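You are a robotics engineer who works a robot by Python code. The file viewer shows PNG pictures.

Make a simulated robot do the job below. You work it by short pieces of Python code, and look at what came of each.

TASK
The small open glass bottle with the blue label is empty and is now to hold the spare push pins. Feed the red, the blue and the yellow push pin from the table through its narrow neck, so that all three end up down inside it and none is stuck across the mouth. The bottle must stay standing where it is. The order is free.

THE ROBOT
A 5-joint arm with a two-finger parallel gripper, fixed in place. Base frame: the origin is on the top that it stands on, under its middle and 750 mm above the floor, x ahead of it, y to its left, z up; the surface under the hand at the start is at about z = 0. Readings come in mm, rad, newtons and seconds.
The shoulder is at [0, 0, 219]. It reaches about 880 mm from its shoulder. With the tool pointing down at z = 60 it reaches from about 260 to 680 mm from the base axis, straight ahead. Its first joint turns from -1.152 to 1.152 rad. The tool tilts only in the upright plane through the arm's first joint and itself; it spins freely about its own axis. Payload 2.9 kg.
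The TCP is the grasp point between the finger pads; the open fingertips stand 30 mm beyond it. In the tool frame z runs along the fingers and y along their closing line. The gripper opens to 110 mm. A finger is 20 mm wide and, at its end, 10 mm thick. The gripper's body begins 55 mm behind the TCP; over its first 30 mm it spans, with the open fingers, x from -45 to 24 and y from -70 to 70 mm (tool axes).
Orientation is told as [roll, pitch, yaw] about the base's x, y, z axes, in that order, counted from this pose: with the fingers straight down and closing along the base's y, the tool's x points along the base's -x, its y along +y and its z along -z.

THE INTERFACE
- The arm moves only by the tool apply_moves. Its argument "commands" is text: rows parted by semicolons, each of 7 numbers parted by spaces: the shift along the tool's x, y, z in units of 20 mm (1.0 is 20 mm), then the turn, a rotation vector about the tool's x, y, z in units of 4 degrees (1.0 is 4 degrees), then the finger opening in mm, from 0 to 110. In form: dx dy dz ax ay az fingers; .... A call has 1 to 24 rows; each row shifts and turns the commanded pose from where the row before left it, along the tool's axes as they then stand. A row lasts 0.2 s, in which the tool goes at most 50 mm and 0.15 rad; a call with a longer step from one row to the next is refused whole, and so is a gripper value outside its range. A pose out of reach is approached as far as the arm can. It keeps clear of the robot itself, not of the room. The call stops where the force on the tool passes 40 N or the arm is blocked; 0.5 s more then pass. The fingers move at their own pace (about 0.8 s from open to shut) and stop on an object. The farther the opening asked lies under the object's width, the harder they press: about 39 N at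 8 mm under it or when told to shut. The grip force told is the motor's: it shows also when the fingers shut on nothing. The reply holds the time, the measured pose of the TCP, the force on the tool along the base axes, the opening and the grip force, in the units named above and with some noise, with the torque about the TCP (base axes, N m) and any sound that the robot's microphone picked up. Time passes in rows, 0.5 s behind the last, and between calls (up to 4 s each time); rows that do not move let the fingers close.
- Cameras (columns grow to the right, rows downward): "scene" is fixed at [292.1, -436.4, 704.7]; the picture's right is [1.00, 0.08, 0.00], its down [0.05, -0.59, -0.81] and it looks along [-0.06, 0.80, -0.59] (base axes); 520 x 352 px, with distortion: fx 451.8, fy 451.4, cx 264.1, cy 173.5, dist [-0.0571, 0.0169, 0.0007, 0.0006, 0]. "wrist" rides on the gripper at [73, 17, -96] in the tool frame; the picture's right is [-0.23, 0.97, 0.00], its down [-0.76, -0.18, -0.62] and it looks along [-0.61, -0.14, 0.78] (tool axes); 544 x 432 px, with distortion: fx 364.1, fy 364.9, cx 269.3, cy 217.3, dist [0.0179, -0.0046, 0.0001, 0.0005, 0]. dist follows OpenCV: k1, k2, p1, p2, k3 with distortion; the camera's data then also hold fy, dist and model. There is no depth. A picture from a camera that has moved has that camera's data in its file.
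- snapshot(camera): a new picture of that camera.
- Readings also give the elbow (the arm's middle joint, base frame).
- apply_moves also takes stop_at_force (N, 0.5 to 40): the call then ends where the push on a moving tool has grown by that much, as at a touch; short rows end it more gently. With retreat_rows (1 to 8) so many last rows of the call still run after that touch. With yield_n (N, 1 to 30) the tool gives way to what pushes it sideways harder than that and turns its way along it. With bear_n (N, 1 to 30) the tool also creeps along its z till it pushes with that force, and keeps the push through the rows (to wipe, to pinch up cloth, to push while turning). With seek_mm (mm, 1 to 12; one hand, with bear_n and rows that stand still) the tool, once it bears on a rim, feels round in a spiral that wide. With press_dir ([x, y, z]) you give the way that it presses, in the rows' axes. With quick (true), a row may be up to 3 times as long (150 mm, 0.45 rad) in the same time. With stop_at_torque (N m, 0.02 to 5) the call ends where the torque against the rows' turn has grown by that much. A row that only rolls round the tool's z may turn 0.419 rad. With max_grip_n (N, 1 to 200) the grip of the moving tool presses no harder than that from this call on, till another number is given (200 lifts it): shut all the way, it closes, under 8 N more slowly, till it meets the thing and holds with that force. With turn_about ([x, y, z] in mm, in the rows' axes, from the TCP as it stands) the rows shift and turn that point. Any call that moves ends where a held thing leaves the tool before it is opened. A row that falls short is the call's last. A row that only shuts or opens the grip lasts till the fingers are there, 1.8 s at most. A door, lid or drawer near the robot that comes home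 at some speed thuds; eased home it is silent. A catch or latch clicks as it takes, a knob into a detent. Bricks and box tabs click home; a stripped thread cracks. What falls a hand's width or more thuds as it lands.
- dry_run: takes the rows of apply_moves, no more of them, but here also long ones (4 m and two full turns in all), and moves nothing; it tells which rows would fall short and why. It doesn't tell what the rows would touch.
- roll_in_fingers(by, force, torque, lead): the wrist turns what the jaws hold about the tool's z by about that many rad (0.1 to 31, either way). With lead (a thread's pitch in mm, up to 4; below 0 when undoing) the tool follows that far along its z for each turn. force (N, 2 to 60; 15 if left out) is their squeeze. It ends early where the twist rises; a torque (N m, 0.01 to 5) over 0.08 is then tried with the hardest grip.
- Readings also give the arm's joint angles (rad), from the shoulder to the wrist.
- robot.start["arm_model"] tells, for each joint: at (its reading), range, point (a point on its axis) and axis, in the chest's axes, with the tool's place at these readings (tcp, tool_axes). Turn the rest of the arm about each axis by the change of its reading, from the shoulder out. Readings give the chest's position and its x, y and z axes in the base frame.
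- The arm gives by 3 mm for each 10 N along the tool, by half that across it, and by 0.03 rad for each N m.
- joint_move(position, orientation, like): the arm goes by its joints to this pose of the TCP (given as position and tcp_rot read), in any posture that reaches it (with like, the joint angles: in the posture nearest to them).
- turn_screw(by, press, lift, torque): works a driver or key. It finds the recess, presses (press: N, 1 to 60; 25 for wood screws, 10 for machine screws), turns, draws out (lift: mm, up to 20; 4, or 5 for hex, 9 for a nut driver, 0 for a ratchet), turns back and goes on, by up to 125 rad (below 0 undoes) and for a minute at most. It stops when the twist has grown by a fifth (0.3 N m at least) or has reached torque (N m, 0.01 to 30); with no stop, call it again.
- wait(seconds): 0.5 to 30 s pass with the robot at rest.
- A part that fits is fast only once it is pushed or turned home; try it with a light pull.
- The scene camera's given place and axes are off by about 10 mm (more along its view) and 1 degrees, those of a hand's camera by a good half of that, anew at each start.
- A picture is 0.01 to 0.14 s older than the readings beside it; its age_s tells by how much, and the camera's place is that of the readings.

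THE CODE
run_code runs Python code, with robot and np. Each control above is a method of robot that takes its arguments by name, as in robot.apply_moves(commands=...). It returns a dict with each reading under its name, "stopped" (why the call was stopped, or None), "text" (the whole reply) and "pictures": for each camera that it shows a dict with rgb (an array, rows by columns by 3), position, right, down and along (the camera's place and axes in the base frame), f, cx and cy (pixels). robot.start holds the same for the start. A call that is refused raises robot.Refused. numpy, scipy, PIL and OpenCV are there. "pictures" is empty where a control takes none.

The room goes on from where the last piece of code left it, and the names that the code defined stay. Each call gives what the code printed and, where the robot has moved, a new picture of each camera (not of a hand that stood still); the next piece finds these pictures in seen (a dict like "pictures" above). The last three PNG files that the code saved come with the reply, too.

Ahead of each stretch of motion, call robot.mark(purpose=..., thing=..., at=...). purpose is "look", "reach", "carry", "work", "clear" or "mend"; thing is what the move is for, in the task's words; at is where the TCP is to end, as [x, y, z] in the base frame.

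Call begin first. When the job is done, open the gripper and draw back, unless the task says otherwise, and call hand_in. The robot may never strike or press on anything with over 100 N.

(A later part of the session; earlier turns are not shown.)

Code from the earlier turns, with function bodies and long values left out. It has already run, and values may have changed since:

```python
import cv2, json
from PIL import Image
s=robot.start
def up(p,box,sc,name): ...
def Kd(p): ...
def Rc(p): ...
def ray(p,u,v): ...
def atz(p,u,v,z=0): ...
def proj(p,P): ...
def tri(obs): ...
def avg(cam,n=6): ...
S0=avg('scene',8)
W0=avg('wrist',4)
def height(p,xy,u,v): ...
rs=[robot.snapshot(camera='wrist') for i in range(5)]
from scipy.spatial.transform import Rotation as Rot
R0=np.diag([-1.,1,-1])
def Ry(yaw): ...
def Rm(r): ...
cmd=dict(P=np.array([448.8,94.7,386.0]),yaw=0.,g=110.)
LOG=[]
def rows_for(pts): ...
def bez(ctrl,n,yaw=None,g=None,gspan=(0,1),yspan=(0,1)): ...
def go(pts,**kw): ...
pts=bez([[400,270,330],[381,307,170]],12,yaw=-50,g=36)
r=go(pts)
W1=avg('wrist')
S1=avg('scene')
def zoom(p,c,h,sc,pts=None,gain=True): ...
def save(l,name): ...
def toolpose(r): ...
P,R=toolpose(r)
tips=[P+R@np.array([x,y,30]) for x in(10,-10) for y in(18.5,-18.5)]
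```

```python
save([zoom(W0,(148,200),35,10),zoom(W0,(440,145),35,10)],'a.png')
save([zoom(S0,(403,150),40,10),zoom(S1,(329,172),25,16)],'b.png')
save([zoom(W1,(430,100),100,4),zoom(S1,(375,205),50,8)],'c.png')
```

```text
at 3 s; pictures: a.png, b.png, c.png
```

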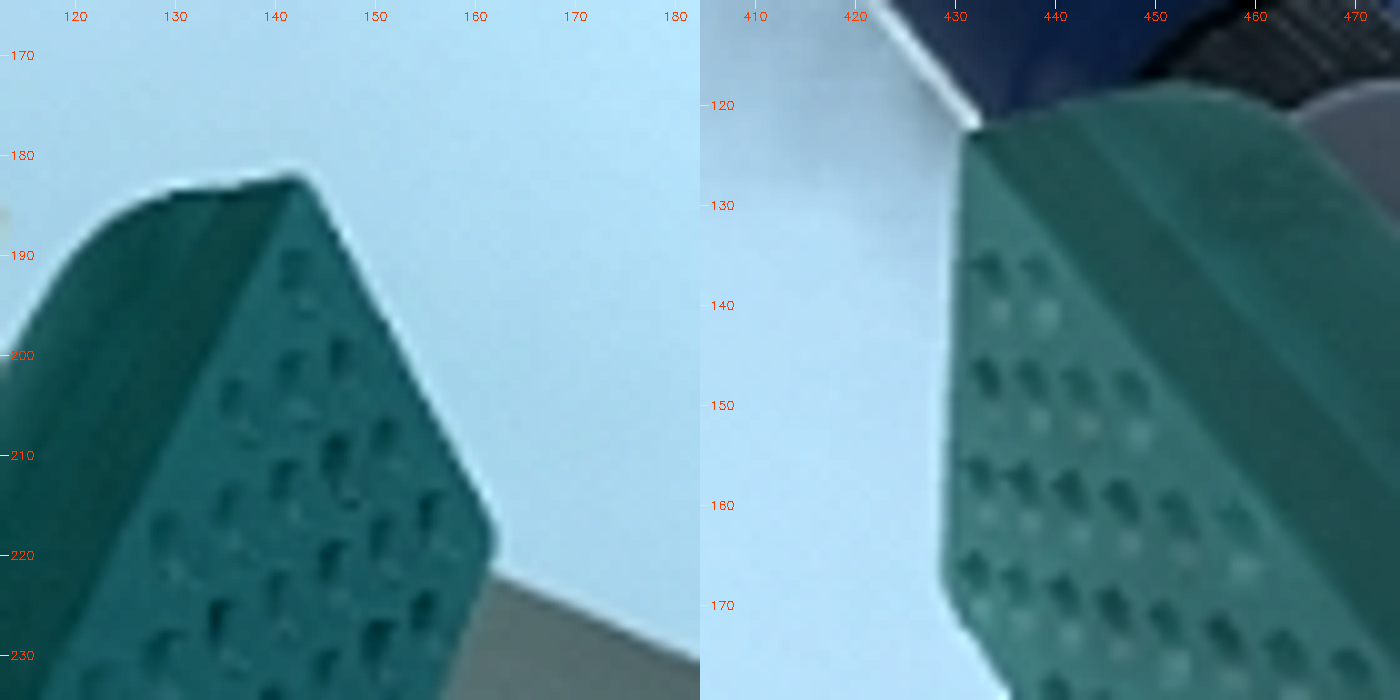

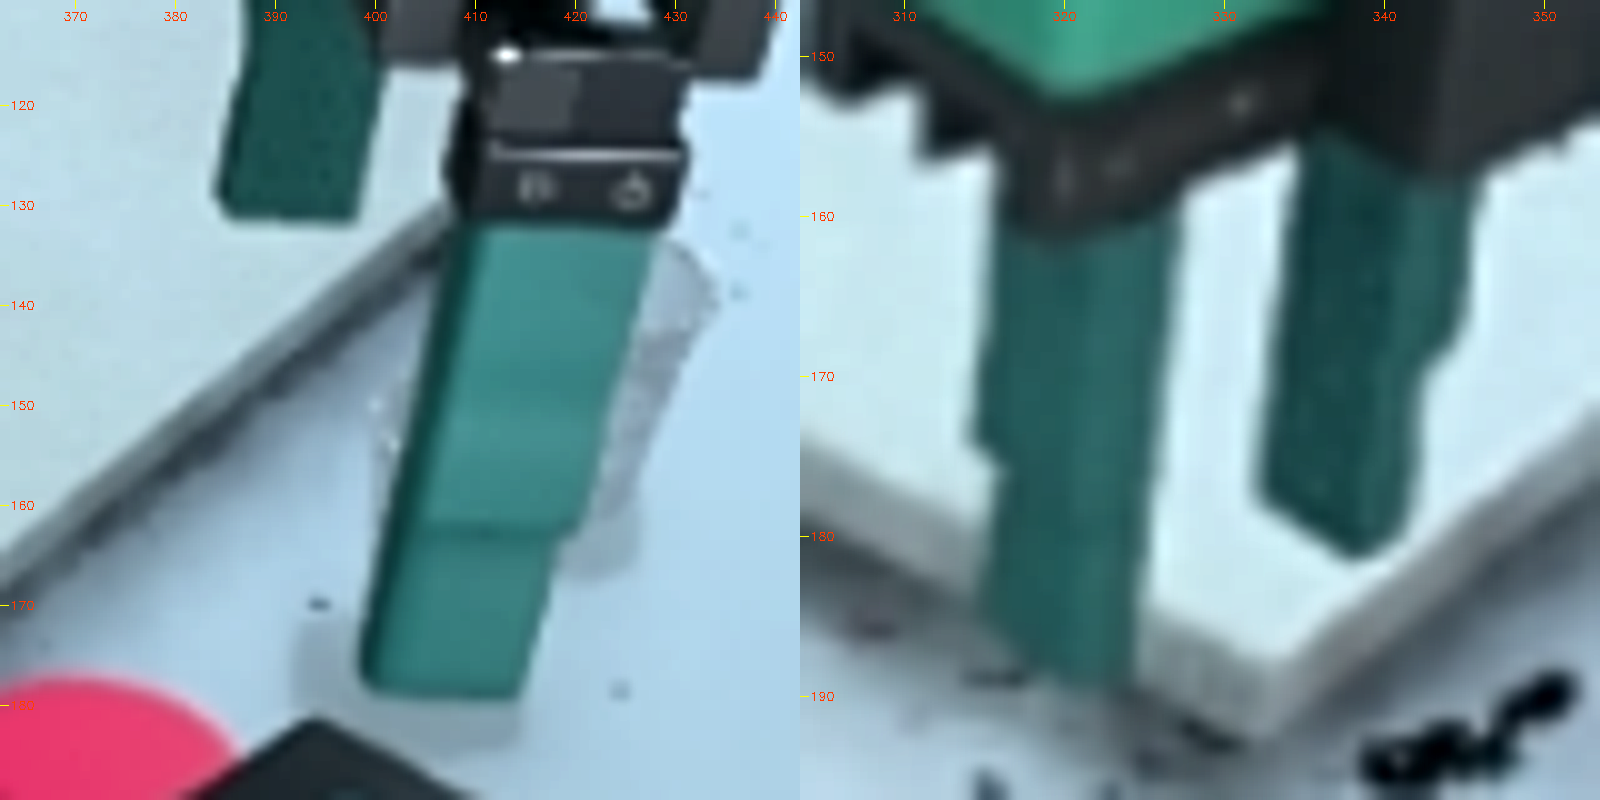

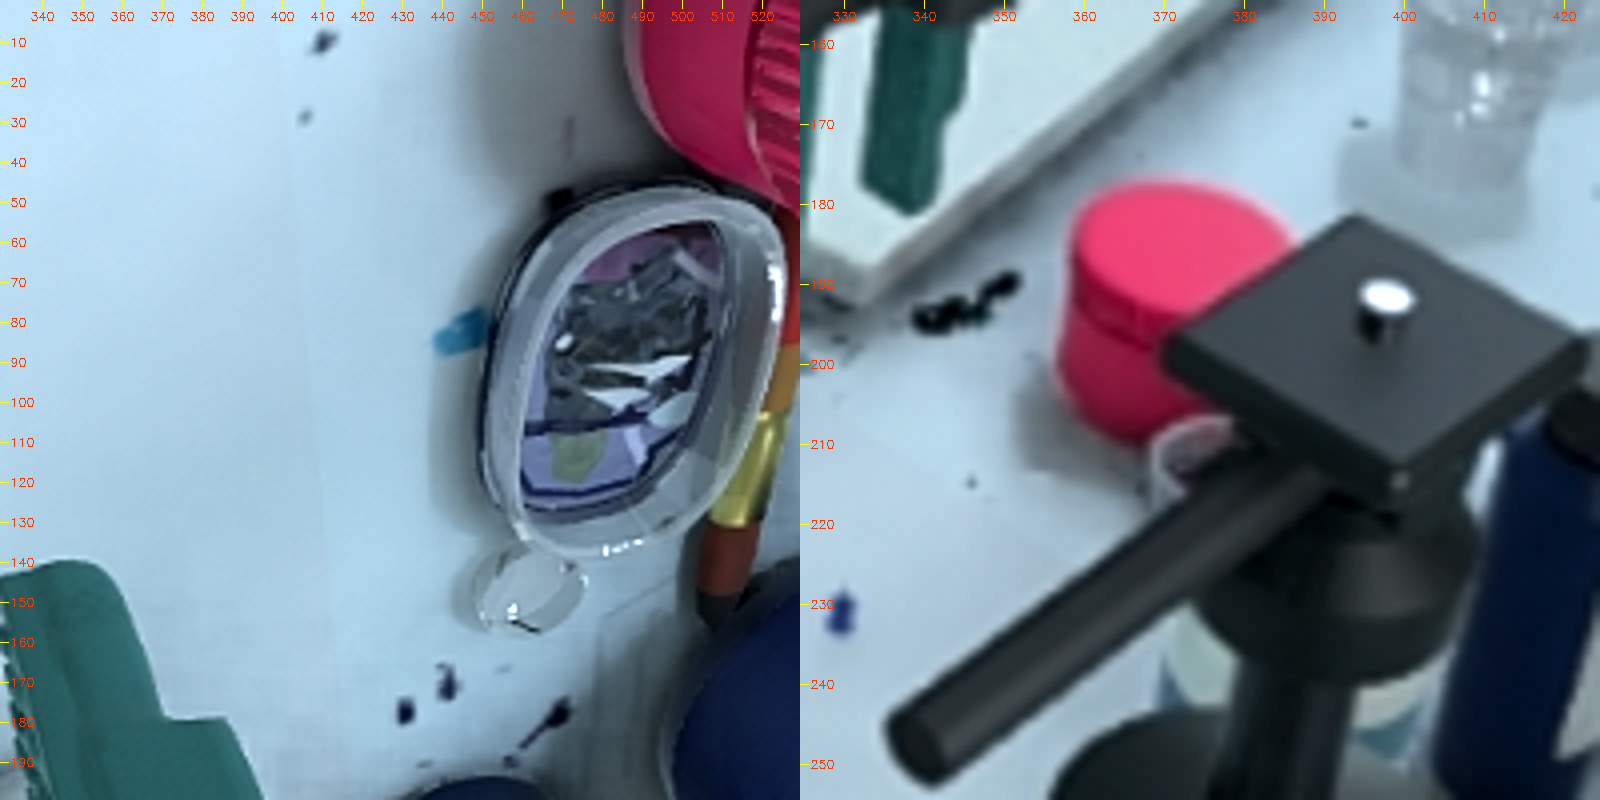

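```python
from scipy.optimize import least_squares
Rt0=np.array(s['arm_model']['tool_axes']).T
def orth(M): u,_,v=np.linalg.svd(M); return u@v
Rct=orth(Rc(W0)@Rt0); tnom=np.array([71.9,16.2,-96.0])
def tool_of(W):
    R=orth(Rc(W).T@Rct); return W['position']-R@tnom,R
CAL=dict(w=np.zeros(6),s=np.zeros(6))
def cw(W,x=None):
    x=CAL['w'] if x is None else x
    P,R=tool_of(W); q=dict(W); q['position']=P+R@(tnom+x[:3])
    M=Rct@Rot.from_rotvec(np.radians(x[3:6])).as_matrix().T@R.T
    q['right'],q['down'],q['along']=M; return q
def cs(S,x=None):
    x=CAL['s'] if x is None else x
    q=dict(S); q['position']=S['position']+x[:3]
    M=orth(Rc(S))@Rot.from_rotvec(np.radians(x[3:6])).as_matrix().T
    q['right'],q['down'],q['along']=M; return q
def blob(p,c,h=4):
    x0,y0=int(round(c[0]))-h,max(0,int(round(c[1]))-h)
    a=p['rgb'][y0:y0+2*h+1,x0:x0+2*h+1].astype(float).mean(2); bg=np.percentile(a,70); w=bg-a; w=np.clip(w-.3*w.max(),0,None)
    yy,xx=np.mgrid[:a.shape[0],:a.shape[1]]; return (x0+(w*xx).sum()/w.sum(), y0+(w*yy).sum()/w.sum())
IM=dict(W0=W0,W1=W1,S=S0)
OBS=dict(spot=[('W1',*blob(W1,(410.3,9.8))),('S',*blob(S0,(346,214.8),2))],
 tail=[('W1',*blob(W1,(469,177.5))),('W0',*blob(W0,(452,71.5),3))],
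 blue=[('W1',300.8,78.4),('S',329.7,231.3)],red=[('W1',166.9,203.6),('S',307.4,281.5)],yel=[('W1',61,191.8),('S',263.9,290.5)],
 mouth=[('W1',194.3,42),('S',300.6,202.7)])
ZP=dict(spot=(0,.2),tail=(0,.2),blue=(6,1),red=(6,1),yel=(6,1),mouth=(80,10))
# fingertip corners: (image, sx, sy, opening, u, v)
FT=[('W0',1,-1,110,142.8,181.9),('W0',-1,-1,110,162.6,218),('W0',1,1,110,430.7,122.5),('W0',-1,1,110,428.6,168.3),
    ('W1',1,-1,37,229.6,164.2),('W1',-1,-1,37,243.2,202),('W1',1,1,37,328.6,143.7)]
FS=[('W0',(0,55),391.6,131.5),('W0',(0,-62),407,179),('W1',(0,18.5),335.1,179.6)]
def BA(show=True):
    names=list(OBS)
    x0=np.r_[np.zeros(12),9.5,30,0,np.concatenate([atz(IM[OBS[n][0][0]],*OBS[n][0][1:3],ZP[n][0]) for n in names])]
    def res(x,det=False):
        C={k:(cs(v,x[6:12]) if k[0]=='S' else cw(v,x[:6])) for k,v in IM.items()}
        o=[x[:3]/4,x[3:6]/.5,x[6:9]/9,x[9:12]/.8,[(x[12]-9.5)/.7,(x[13]-30)/.4,x[14]/1.0]]
        for i,n in enumerate(names):
            X=x[15+3*i:18+3*i]; o.append([(X[2]-x[14]-ZP[n][0])/ZP[n][1]])
            for k,u,v in OBS[n]:
                e=proj(C[k],X)-[u,v]; o.append(e/(.4 if k[0]=='S' else .7))
                if det: print(' ',n,k,e)
        for k,sx,sy,g,u,v in FT:
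            P,R=tool_of(IM[k]); e=proj(C[k],P+R@[sx*x[12],sy*g/2,x[13]])-[u,v]; o.append(e/.5)
            if det: print('  tip',k,e)
        for k,xy,u,v in FS:
            P,R=tool_of(IM[k]); e=proj(C['S'],P+R@[*xy,x[13]])-[u,v]; o.append(e/.8)
            if det: print('  tipS',k,e)
        return np.concatenate(o)
    f=least_squares(res,x0); x=f.x; sd=np.sqrt(np.diag(np.linalg.inv(f.jac.T@f.jac)))
    if show: res(x,True)
    CAL['w'],CAL['s']=x[:6],x[6:12]; print('cost',f.cost,CAL,x[12:15],sd[:6],sd[14])
    out={n:x[15+3*i:18+3*i] for i,n in enumerate(names)}
    for i,n in enumerate(names): print(n,out[n],sd[15+3*i:18+3*i])
    return out
PT=BA(); print(tool_of(W1))
```

```text
spot W1 [-0.01  0.07]
  spot S [-0.03 -0.14]
  tail W1 [0.04 0.24]
  tail W0 [ 0.18 -0.16]
  blue W1 [-0.01 -0.02]
  blue S [0.02 0.02]
  red W1 [-0.15 -0.  ]
  red S [ 0.11 -0.04]
  yel W1 [ 0.08 -0.02]
  yel S [-0.06  0.02]
  mouth W1 [-0.07 -0.03]
  mouth S [0.12 0.  ]
  tip W0 [-0.25 -0.12]
  tip W0 [-0.73 -0.  ]
  tip W0 [0.13 0.09]
  tip W0 [ 0.01 -0.45]
  tip W1 [ 1.27 -0.42]
  tip W1 [0.88 0.57]
  tip W1 [-1.3   0.29]
  tipS W0 [0.27 0.34]
  tipS W0 [-0.25  0.01]
  tipS W1 [-0.52  0.17]
cost 15.350653751645662 {'w': array([ 3.37, -3.97,  4.22,  0.18, -0.05, -0.1 ]), 's': array([  4.76,   1.7 , -11.71,   0.51,  -0.53,  -0.54])} [ 9.43 29.82 -0.71] [0.5  0.43 0.52 0.14 0.22 0.12] 0.835057450558477
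spot [439.66 373.19  -0.73] [0.59 0.61 0.86]
tail [567.22 298.28  -0.73] [1.1  0.93 0.85]
blue [398.1  307.25   5.35] [0.58 0.7  1.13]
red [347.87 160.49   5.1 ] [0.74 1.27 1.04]
yel [264.14 131.39   5.43] [0.92 1.43 1.05]
mouth [329.88 316.41  75.45] [0.37 0.53 1.3 ]
(array([381.73, 306.12, 169.57]), array([[-0.64,  0.76, -0.  ],
       [ 0.76,  0.64, -0.  ],
       [ 0.  , -0.  , -1.  ]]))
at 3 s; pictures: none, as the robot has not moved
```

```python
FT=[(k,a,b,36 if g==37 else g,u,v) for k,a,b,g,u,v in FT]
PT=BA(False)
b=PT['blue']
robot.mark(purpose='reach',thing='blue push pin',at=[round(b[0],1),round(b[1],1),62])
r=go(bez([[b[0],b[1],130],[b[0],b[1],62]],7,g=24))
W2=avg('wrist');S2=avg('scene')
print(tool_of(W2)); c=cw(W2); q=proj(c,[[b[0],b[1],z] for z in(-.7,5.3,11.3,19.3)]);print(q)
save([zoom(W2,q[1],50,10,q)],'a.png')
```

```text
cost 42.00819729637519 {'w': array([ 3.22, -3.97,  4.46,  0.18, -0.05, -0.12]), 's': array([  4.96,   2.12, -11.88,   0.5 ,  -0.55,  -0.52])} [ 9.41 29.81 -0.75] [0.5  0.43 0.52 0.14 0.22 0.12] 0.8348397115400085
spot [439.7  373.11  -0.76] [0.59 0.61 0.86]
tail [567.21 298.29  -0.76] [1.1  0.93 0.85]
blue [398.19 307.21   5.32] [0.58 0.7  1.13]
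red [348.04 160.55   5.06] [0.74 1.27 1.04]
yel [264.38 131.43   5.37] [0.92 1.43 1.05]
mouth [330.01 316.35  75.38] [0.37 0.53 1.3 ]
clock: 5.0
position: [398.6, 306.7, 61.5]
tcp_rot: [-0.002, 0.001, -0.869]
force: [0.4, 0.4, -0.2]
ft_torque: [-0.01, 0.0, -0.02]
grip_width: 23.0
grasp_force: 0.0
joint angles: [-0.658, 0.661, 0.0, 1.642, 0.0, 0.84, 1.527]
elbow: [182.5, 144.6, 469.0]
joints allow a turn about the tool's z of: [1.396, -4.538]
chest position: [-0.8, 0.6, 219.1]
chest axes: [[1.0, 0.0, 0.0], [0.0, 1.0, 0.0], [0.0, 0.0, 1.0]]
cmd {'P': array([398.19, 307.21,  62.  ]), 'yaw': -50.0, 'g': 24.0} stopped None
(array([398.95, 307.18,  60.96]), array([[-0.65,  0.76, -0.  ],
       [ 0.76,  0.65, -0.  ],
       [ 0.  , -0.  , -1.  ]]))
[[280.33 137.17]
 [280.56 143.29]
 [280.8  149.78]
 [281.14 159.05]]
at 5 s; pictures: scene, wrist, a.png
```

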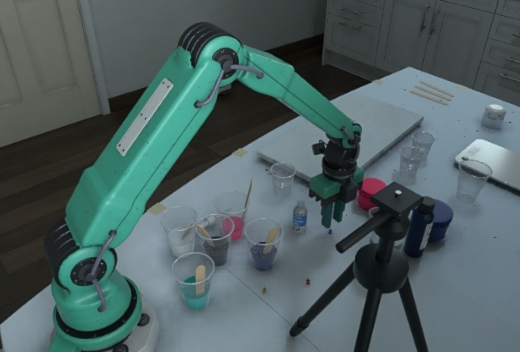

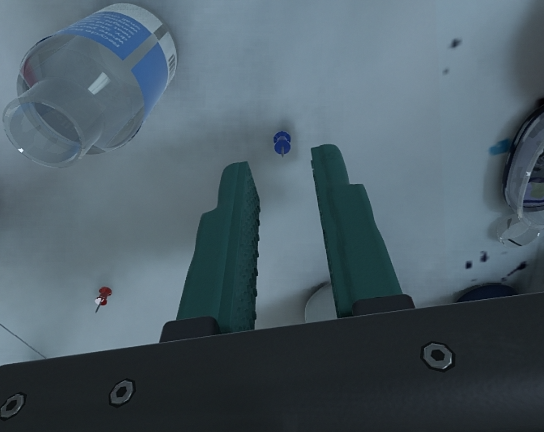

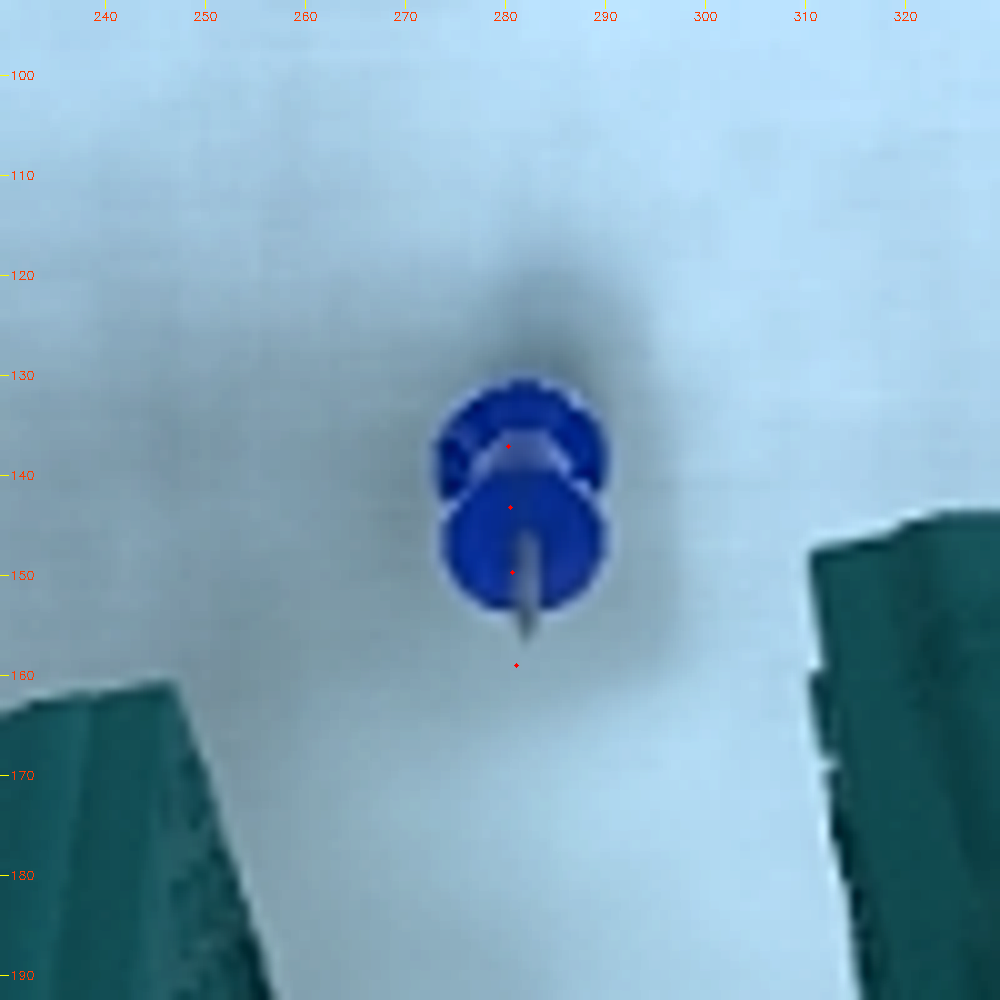

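```python
m=PT['mouth']
def circ(c,r,n=36): a=np.linspace(0,2*np.pi,n,endpoint=False); return np.c_[c[0]+r*np.cos(a),c[1]+r*np.sin(a),np.full(n,c[2])]
save([zoom(W2,(55,125),55,10,proj(cw(W2),circ(m,9)))],'a.png')
save([zoom(W2,(103,299),20,18),zoom(W2,(255,185),30,12)],'b.png')
```

```text
at 5 s; pictures: a.png, b.png
```

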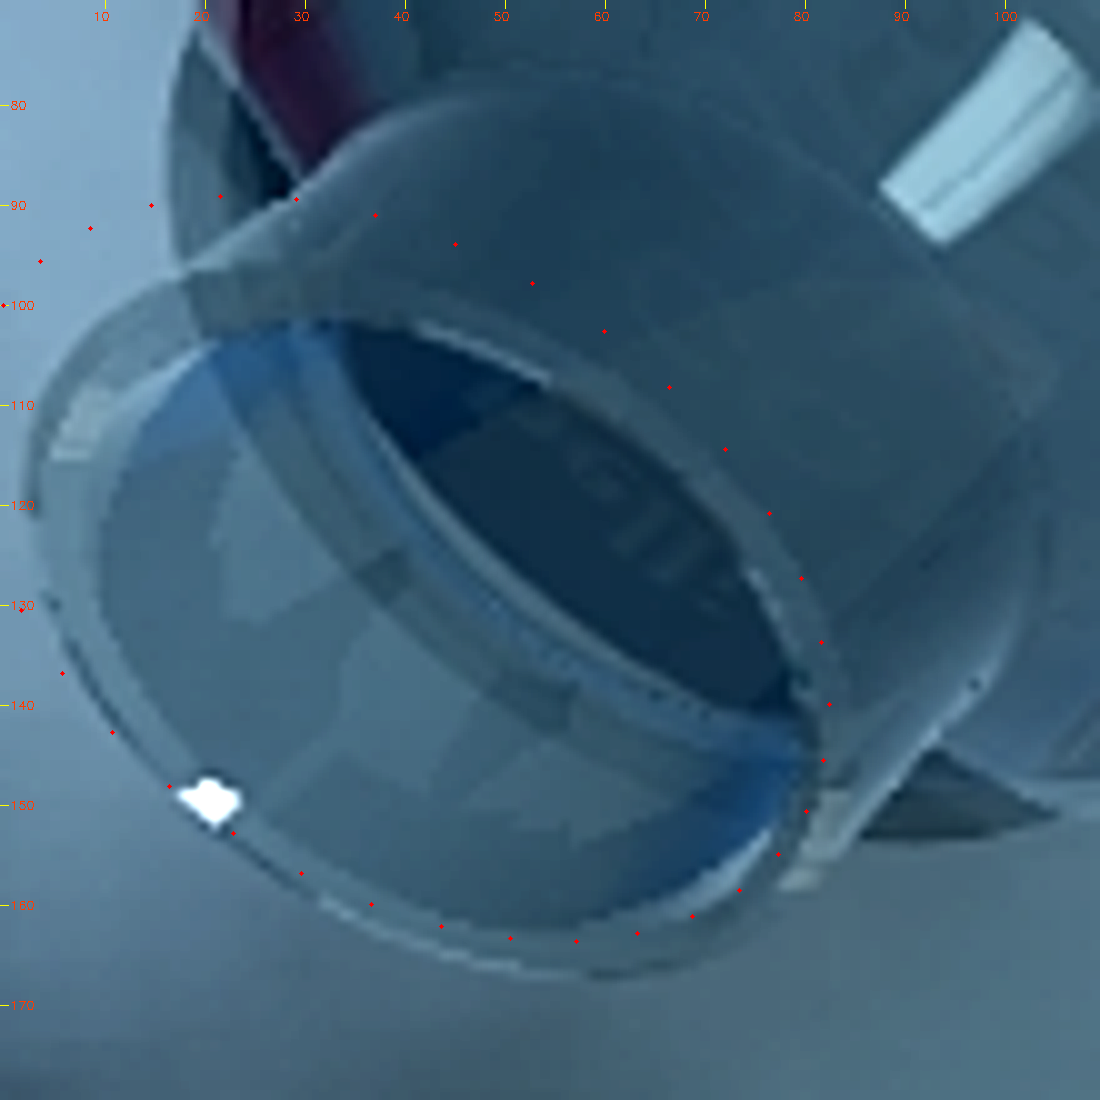

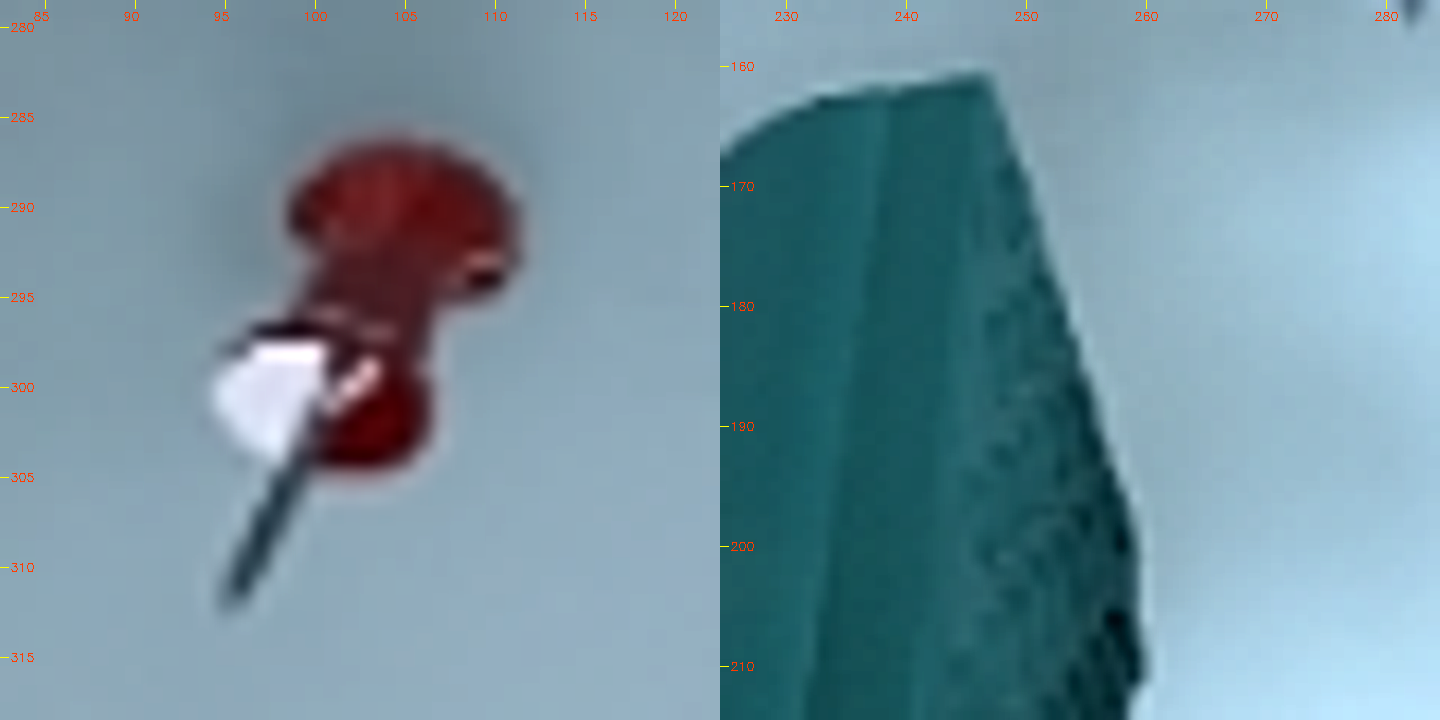

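```python
def fitcirc(c,uv,z):
    X=np.array([atz(c,u,v,z) for u,v in uv])[:,:2]
    f=least_squares(lambda q:np.linalg.norm(X-q[:2],axis=1)-q[2],[*X.mean(0),7]);print('circle',f.x,np.std(f.fun)); return proj(c,[*f.x[:2],z])
rim2=[(9.3,125),(12.5,114),(20,104.5),(30,101.7),(40,102.5),(50,106),(60,112),(70,121),(78,134.5),(80,143),(77,151),(70,157.5),(60,161.7),(50,162.3),(40,160),(30,154.5),(19,145),(12,135)]
mc=fitcirc(cw(W2),rim2,75.4)
rim1=[(177.5,38),(179,31.5),(184,26.7),(191,25),(200,28),(207,35),(210,44),(208.5,52),(204,57),(198,58.3),(190,56),(183,50),(179,44)]
mc1=fitcirc(cw(W1),rim1,75.4);print(mc,mc1)
IM['W2']=W2
OBS['mouth']=[('W1',*mc1),('S',300.6,202.7),('W2',*mc)]
OBS['spot'].append(('W2',*blob(W2,(455.5,43),7)))
OBS['spot2']=[('W1',*blob(W1,(406,28.5),3)),('W2',*blob(W2,(446,71),5))];ZP['spot2']=(0,.2)
OBS['spot3']=[('W1',*blob(W1,(431,177),4)),('W2',*blob(W2,(468.5,265),5))];ZP['spot3']=(0,.2)
OBS['tail'].append(('W2',*blob(W2,(522,265.5),5)))
OBS['blue'].append(('W2',281.8,142.2));OBS['red'].append(('W2',102.8,295.6))
for k in('blue','red','yel'):ZP[k]=(5,.6)
FT=[(k,a,b,37.8 if k=='W1' else g,u,v) for k,a,b,g,u,v in FT]+[('W2',1,-1,24.2,246.9,160.5),('W2',-1,-1,24.2,259.4,199),('W2',1,1,24.2,310.3,147.7)]
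PT=BA()
```

```text
circle [330.99 315.47   7.49] 0.18672914978487026
circle [329.96 316.33   7.32] 0.3474355344180493
[ 44.71 134.  ] [194.1   41.96]
  spot W1 [-0.23 -0.07]
  spot S [-0.21 -0.22]
  spot W2 [0.21 0.19]
  tail W1 [-0.11 -0.62]
  tail W0 [-0.7  -0.68]
  tail W2 [0.46 0.64]
  blue W1 [ 0.35 -0.55]
  blue S [0.04 0.16]
  blue W2 [-0.22  0.33]
  red W1 [ 0.46 -0.66]
  red S [0.19 0.09]
  red W2 [-0.47  0.48]
  yel W1 [ 0.27 -0.19]
  yel S [-0.17  0.15]
  mouth W1 [0.33 1.68]
  mouth S [ 0.37 -0.24]
  mouth W2 [-0.28 -0.87]
  spot2 W1 [-0.24 -0.23]
  spot2 W2 [0.15 0.17]
  spot3 W1 [-0.25 -0.64]
  spot3 W2 [0.18 0.57]
  tip W0 [ 0.17 -0.22]
  tip W0 [-0.33 -0.28]
  tip W0 [-0.07  0.23]
  tip W0 [-0.25 -0.52]
  tip W1 [ 0.51 -0.25]
  tip W1 [0.16 0.54]
  tip W1 [-0.18  0.11]
  tip W2 [ 0.32 -0.04]
  tip W2 [-0.16  0.56]
  tip W2 [-0.17 -0.13]
  tipS W0 [0.3  0.62]
  tipS W0 [-0.47 -0.22]
  tipS W1 [-0.53 -0.25]
cost 20.09810677789957 {'w': array([ 4.1 , -3.99,  4.08,  0.2 , -0.31, -0.11]), 's': array([ 1.53, -4.44, -7.7 ,  0.47, -0.82, -0.51])} [ 9.43 29.66 -1.8 ] [0.26 0.27 0.43 0.08 0.1  0.1 ] 0.6230940642026583
spot [440.29 372.81  -1.83] [0.4  0.26 0.65]
tail [568.55 297.91  -1.83] [0.76 0.55 0.64]
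blue [398.97 306.63   3.24] [0.33 0.43 0.79]
red [348.48 158.57   3.02] [0.45 0.98 0.71]
yel [263.73 128.69   3.51] [0.72 1.12 0.79]
mouth [330.22 315.43  75.07] [0.25 0.43 0.73]
spot2 [444.73 363.35  -1.81] [0.42 0.28 0.65]
spot3 [539.33 284.05  -1.83] [0.79 0.59 0.65]
at 5 s; pictures: none, as the robot has not moved
```

```python
robot.mark(purpose='reach',thing='blue push pin',at=[398.9,306.7,33])
pts=bez([[398.2,307.0,33.8]],5)
pts+=[(pts[-1][0],cmd['yaw'],24),(pts[-1][0],cmd['yaw'],0)]
r=go(pts,max_grip_n=10)
W3=avg('wrist');print(tool_of(W3))
def inhand(W,z):
    P,R=tool_of(W);return proj(cw(W),[P+R@[0,0,k] for k in z])
save([zoom(W3,(281,178),40,12,inhand(W3,[33,30,23,15]))],'a.png')
```

```text
clock: 8.2
position: [398.0, 308.4, 32.8]
tcp_rot: [-0.002, 0.001, -0.869]
force: [-0.5, -0.8, 0.3]
mean force: [0.05, 0.0, -0.07]
ft_torque: [0.0, 0.01, 0.0]
grip_width: 6.6
grasp_force: 13.0
joint angles: [-0.658, 0.716, 0.0, 1.651, 0.0, 0.778, 1.527]
elbow: [195.4, 148.6, 455.6]
joints allow a turn about the tool's z of: [1.396, -4.538]
chest position: [-0.8, 0.6, 219.1]
chest axes: [[1.0, 0.0, 0.0], [0.0, 1.0, 0.0], [0.0, 0.0, 1.0]]
cmd {'P': array([398.2, 307. ,  33.8]), 'yaw': -50.0, 'g': 0} stopped None
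(array([398.33, 307.63,  33.36]), array([[-0.64,  0.77, -0.  ],
       [ 0.77,  0.64, -0.  ],
       [ 0.  , -0.  , -1.  ]]))
at 8 s; pictures: scene, wrist, a.png
```

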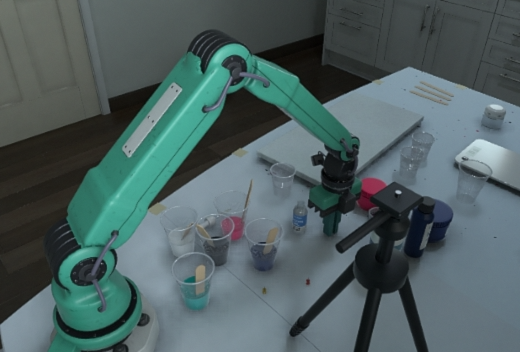

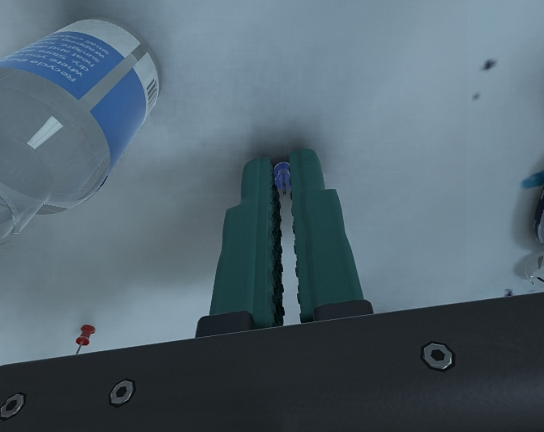

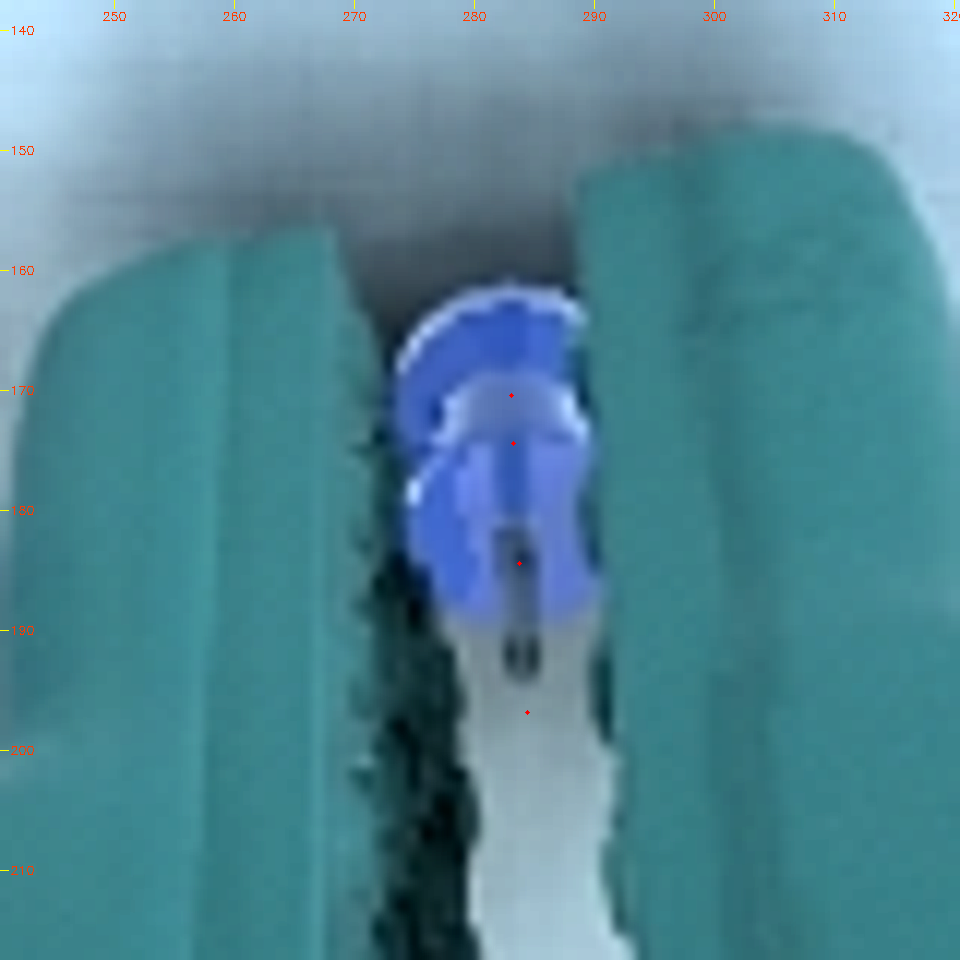

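```python
IM['W3']=W3
OBS['spot'].append(('W3',*blob(W3,(489.5,65),8)));OBS['spot2'].append(('W3',*blob(W3,(476,96),5)))
PT=BA(False); m=PT['mouth']
pts=bez([[398.2,307,120],[385,309,150],[m[0],m[1],140],[m[0],m[1],116]],10)
for p,_,_ in pts: print(p, round(np.linalg.norm(p[:2]-m[:2]),1))
assert all(p[2]>114 or np.linalg.norm(p[:2]-m[:2])>45 for p,_,_ in pts)
robot.mark(purpose='carry',thing='blue push pin',at=[round(m[0],1),round(m[1],1),116])
r=go(pts)
W4=avg('wrist');S4=avg('scene');print(tool_of(W4))
save([zoom(W4,(281,168),40,12,np.r_[inhand(W4,[33,23]),proj(cw(W4),circ(m,7.5,18))]),zoom(S4,(301,203),20,24)],'a.png')
```

```text
cost 22.86544941739164 {'w': array([ 3.9 , -4.08,  3.97,  0.16, -0.21, -0.12]), 's': array([ 1.91, -3.78, -8.21,  0.48, -0.79, -0.51])} [ 9.42 29.66 -1.75] [0.25 0.26 0.43 0.08 0.09 0.1 ] 0.597993164052432
spot [440.18 373.13  -1.79] [0.38 0.2  0.63]
tail [568.21 298.15  -1.76] [0.74 0.53 0.61]
blue [398.9  306.79   3.35] [0.33 0.41 0.77]
red [348.46 159.01   3.05] [0.45 0.93 0.7 ]
yel [263.76 129.18   3.55] [0.69 1.07 0.78]
mouth [330.29 315.51  75.29] [0.25 0.42 0.72]
spot2 [444.63 363.63  -1.76] [0.4  0.21 0.63]
spot3 [539.1  284.25  -1.77] [0.78 0.57 0.63]
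[398.19 307.    37.63] 68.4
[398.03 307.03  48.74] 68.3
[397.23 307.14  66.04] 67.5
[394.71 307.49  87.7 ] 64.9
[388.11 308.36 110.88] 58.3
[373.51 310.22 129.67] 43.5
[352.92 312.77 134.85] 22.8
[337.09 314.69 128.71] 6.9
[330.82 315.45 119.78] 0.5
[330.29 315.51 116.  ] 0.0
clock: 10.7
position: [330.0, 315.1, 116.1]
tcp_rot: [-0.002, 0.001, -0.869]
force: [-0.1, -0.4, -0.6]
ft_torque: [0.0, 0.01, 0.02]
grip_width: 6.3
grasp_force: 11.7
joint angles: [-0.763, 0.457, 0.0, 1.803, 0.0, 0.885, 1.632]
elbow: [127.5, 120.2, 511.9]
joints allow a turn about the tool's z of: [1.222, -4.538]
chest position: [-0.8, 0.6, 219.1]
chest axes: [[1.0, 0.0, 0.0], [0.0, 1.0, 0.0], [0.0, 0.0, 1.0]]
cmd {'P': array([330.29, 315.51, 116.  ]), 'yaw': -50.0, 'g': 0.0} stopped None
(array([330.87, 316.74, 115.77]), array([[-0.64,  0.76, -0.  ],
       [ 0.76,  0.64, -0.  ],
       [-0.  , -0.  , -1.  ]]))
at 11 s; pictures: scene, wrist, a.png
```

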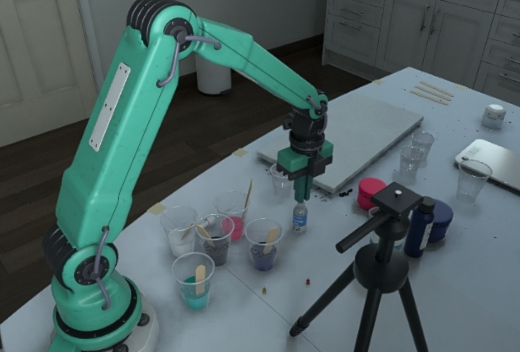

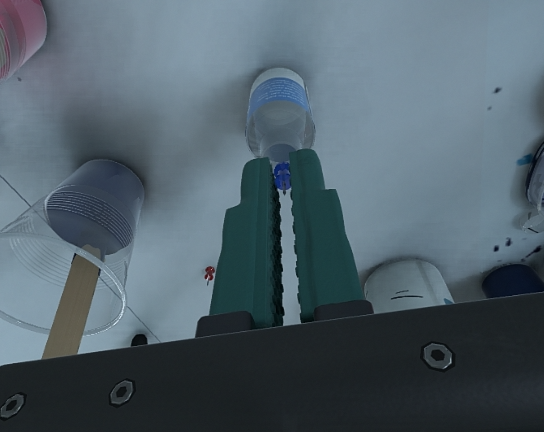

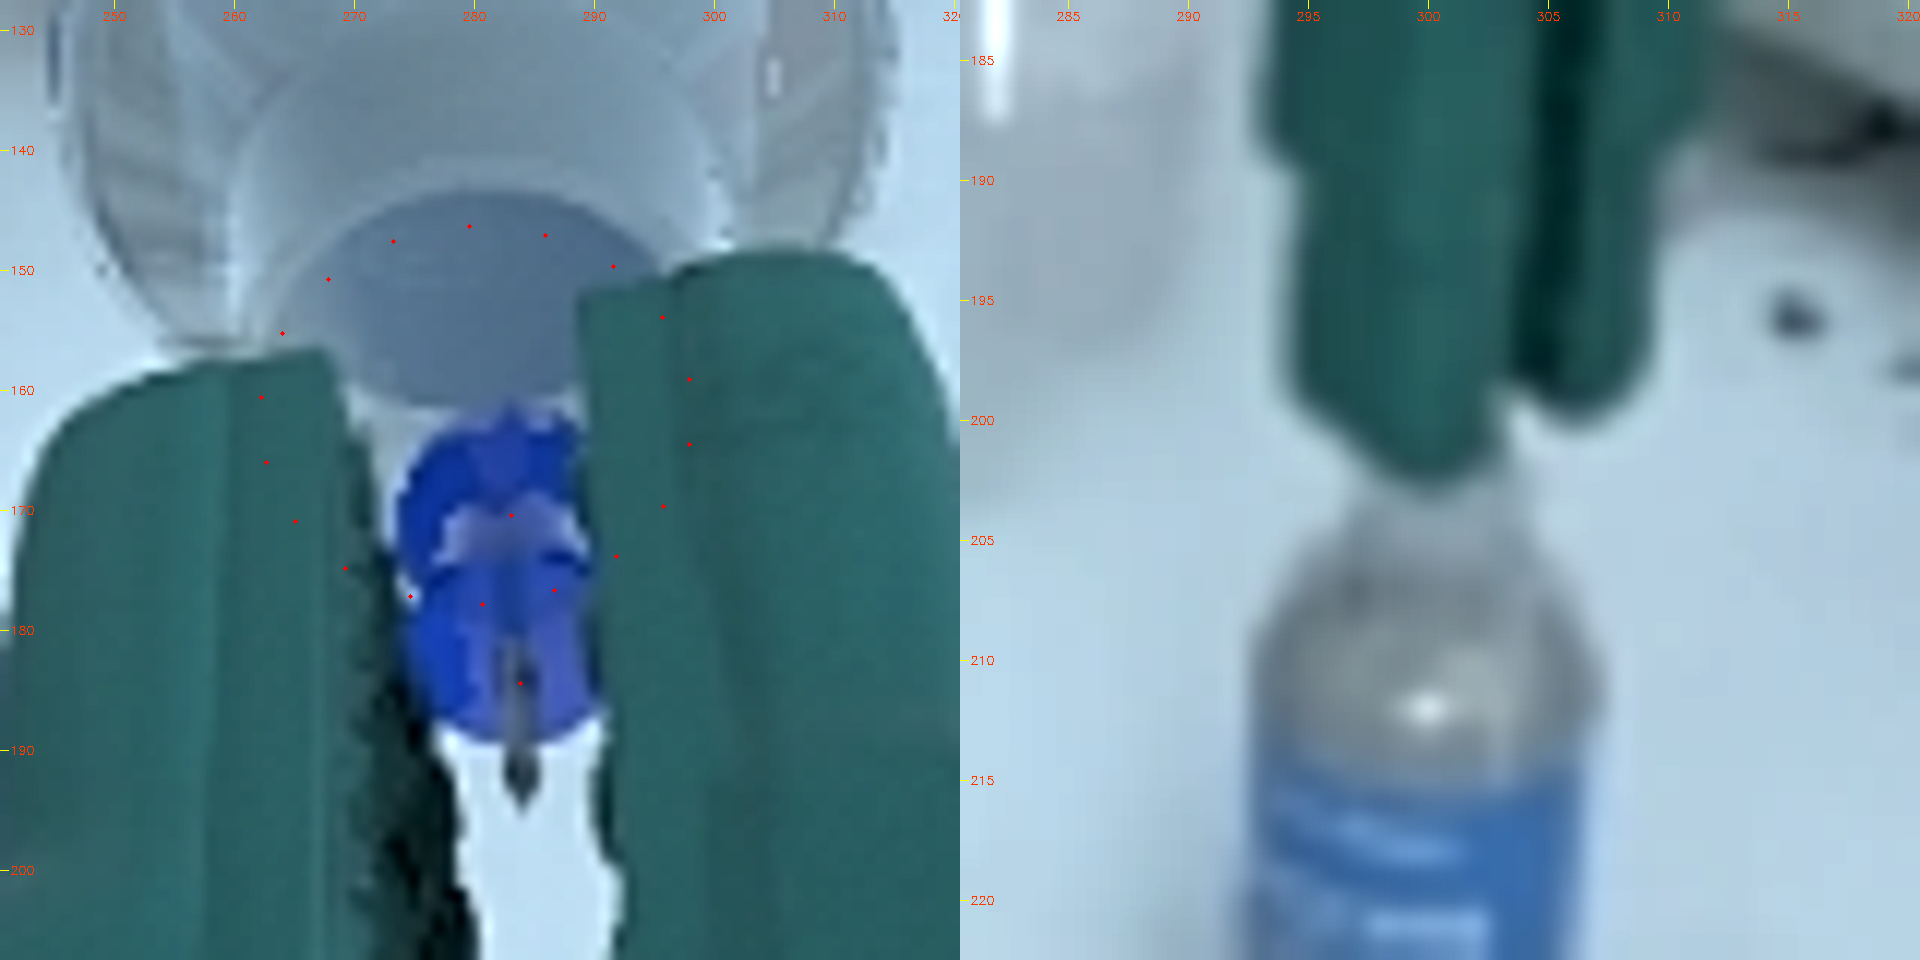

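```python
def BA2():
    names=list(OBS); ws=[k for k in IM if k[0]=='W']; n0=15+6*len(ws)
    x0=np.r_[CAL['w'],CAL['s'],9.5,30,0,np.zeros(6*len(ws)),np.concatenate([atz(IM[OBS[n][0][0]],*OBS[n][0][1:3],ZP[n][0]) for n in names])]
    def pert(W,d):
        P,R=tool_of(W);R2=Rot.from_rotvec(np.radians(d[3:])).as_matrix()@R;q=dict(W);q['position']=P+d[:3]+R2@tnom
        q['right'],q['down'],q['along']=Rct@R2.T;return q
    def ims(x): return {k:(pert(v,x[15+6*ws.index(k):21+6*ws.index(k)]) if k in ws else v) for k,v in IM.items()}
    def res(x):
        I=ims(x);C={k:(cs(v,x[6:12]) if k[0]=='S' else cw(v,x[:6])) for k,v in I.items()}
        o=[x[:3]/4,x[3:6]/.5,x[6:9]/9,x[9:12]/.8,[(x[12]-9.5)/.7,(x[13]-30)/.4,x[14]/1.0],(x[15:n0].reshape(-1,6)/[.5,.5,.5,.1,.1,.1]).ravel()]
        for i,n in enumerate(names):
            X=x[n0+3*i:n0+3+3*i]; o.append([(X[2]-x[14]-ZP[n][0])/ZP[n][1]])
            for k,u,v in OBS[n]: o.append((proj(C[k],X)-[u,v])/(.4 if k[0]=='S' else .5))
        for k,sx,sy,g,u,v in FT:
            P,R=tool_of(I[k]); o.append((proj(C[k],P+R@[sx*x[12],sy*g/2,x[13]])-[u,v])/.5)
        for k,xy,u,v in FS:
            P,R=tool_of(I[k]); o.append((proj(C['S'],P+R@[*xy,x[13]])-[u,v])/.8)
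        return np.concatenate(o)
    f=least_squares(res,x0); x=f.x; sd=np.sqrt(np.diag(np.linalg.inv(f.jac.T@f.jac)))
    CAL['w'],CAL['s']=x[:6],x[6:12]; print('cost',f.cost,CAL,x[12:15])
    out={n:x[n0+3*i:n0+3+3*i] for i,n in enumerate(names)}
    for i,n in enumerate(names):
        if n in('blue','red','yel','mouth','stick','cup'):print(n,out[n],sd[n0+3*i:n0+3+3*i])
    return out,ims(x)
IM['W4']=W4
OBS['mouth'].append(('W4',280.7,159.1))
for n,h in(('spot',5),('spot2',3),('spot3',4),('tail',4)):
    q=proj(cw(W4),PT[n]);bb=blob(W4,q,h);bb=blob(W4,bb,h);print(n,q,bb);OBS[n].append(('W4',*bb))
PT,IMc=BA2()
P,R=tool_of(IMc['W4']);print(P,'mouth in tool',R.T@(PT['mouth']-P))
```

```text
spot [493.94  91.99] (np.float64(496.8081092550442), np.float64(90.01018479225338))
spot2 [486.37 109.7 ] (np.float64(489.24154397134896), np.float64(107.85515320334262))
spot3 [493.58 249.23] (np.float64(495.8012579690346), np.float64(248.42346880692168))
tail [534.71 250.23] (np.float64(537.0214315535557), np.float64(249.53105719719812))
cost 20.44465255010654 {'w': array([ 3.9 , -3.78,  4.1 ,  0.24, -0.24, -0.04]), 's': array([ 1.84, -3.19, -8.76,  0.5 , -0.76, -0.54])} [ 9.42 29.7  -1.49]
blue [398.8  307.17   3.47] [0.44 0.48 0.85]
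red [348.09 159.33   3.36] [0.56 1.04 0.78]
yel [263.74 129.71   3.74] [0.78 1.19 0.83]
mouth [329.93 316.05  75.15] [0.3  0.42 0.74]
[330.98 315.88 115.75] mouth in tool [ 0.84 -0.55 40.6 ]
at 11 s; pictures: none, as the robot has not moved
```

```python
robot.mark(purpose='carry',thing='blue push pin',at=[330,316,107])
r=go(bez([[329.5,315.6,107.0]],4))
W5=avg('wrist');S5=avg('scene');print(tool_of(W5))
save([zoom(W5,(281,168),40,12,proj(cw(W5),circ(PT['mouth'],7.5,18))),zoom(S5,(301,207),20,24)],'a.png')
```

```text
clock: 11.8
position: [329.8, 315.9, 107.9]
tcp_rot: [-0.002, 0.001, -0.869]
force: [0.0, 0.5, -0.2]
ft_torque: [0.0, -0.01, 0.01]
grip_width: 6.3
grasp_force: 12.2
joint angles: [-0.764, 0.471, 0.0, 1.812, 0.0, 0.862, 1.634]
elbow: [128.8, 123.8, 510.4]
joints allow a turn about the tool's z of: [1.222, -4.538]
chest position: [-0.8, 0.6, 219.1]
chest axes: [[1.0, 0.0, 0.0], [0.0, 1.0, 0.0], [0.0, 0.0, 1.0]]
cmd {'P': array([329.5, 315.6, 107. ]), 'yaw': -50.0, 'g': 0.0} stopped None
(array([329.87, 315.48, 106.27]), array([[-0.65,  0.76, -0.  ],
       [ 0.76,  0.65, -0.  ],
       [ 0.  , -0.  , -1.  ]]))
at 12 s; pictures: scene, wrist, a.png
```

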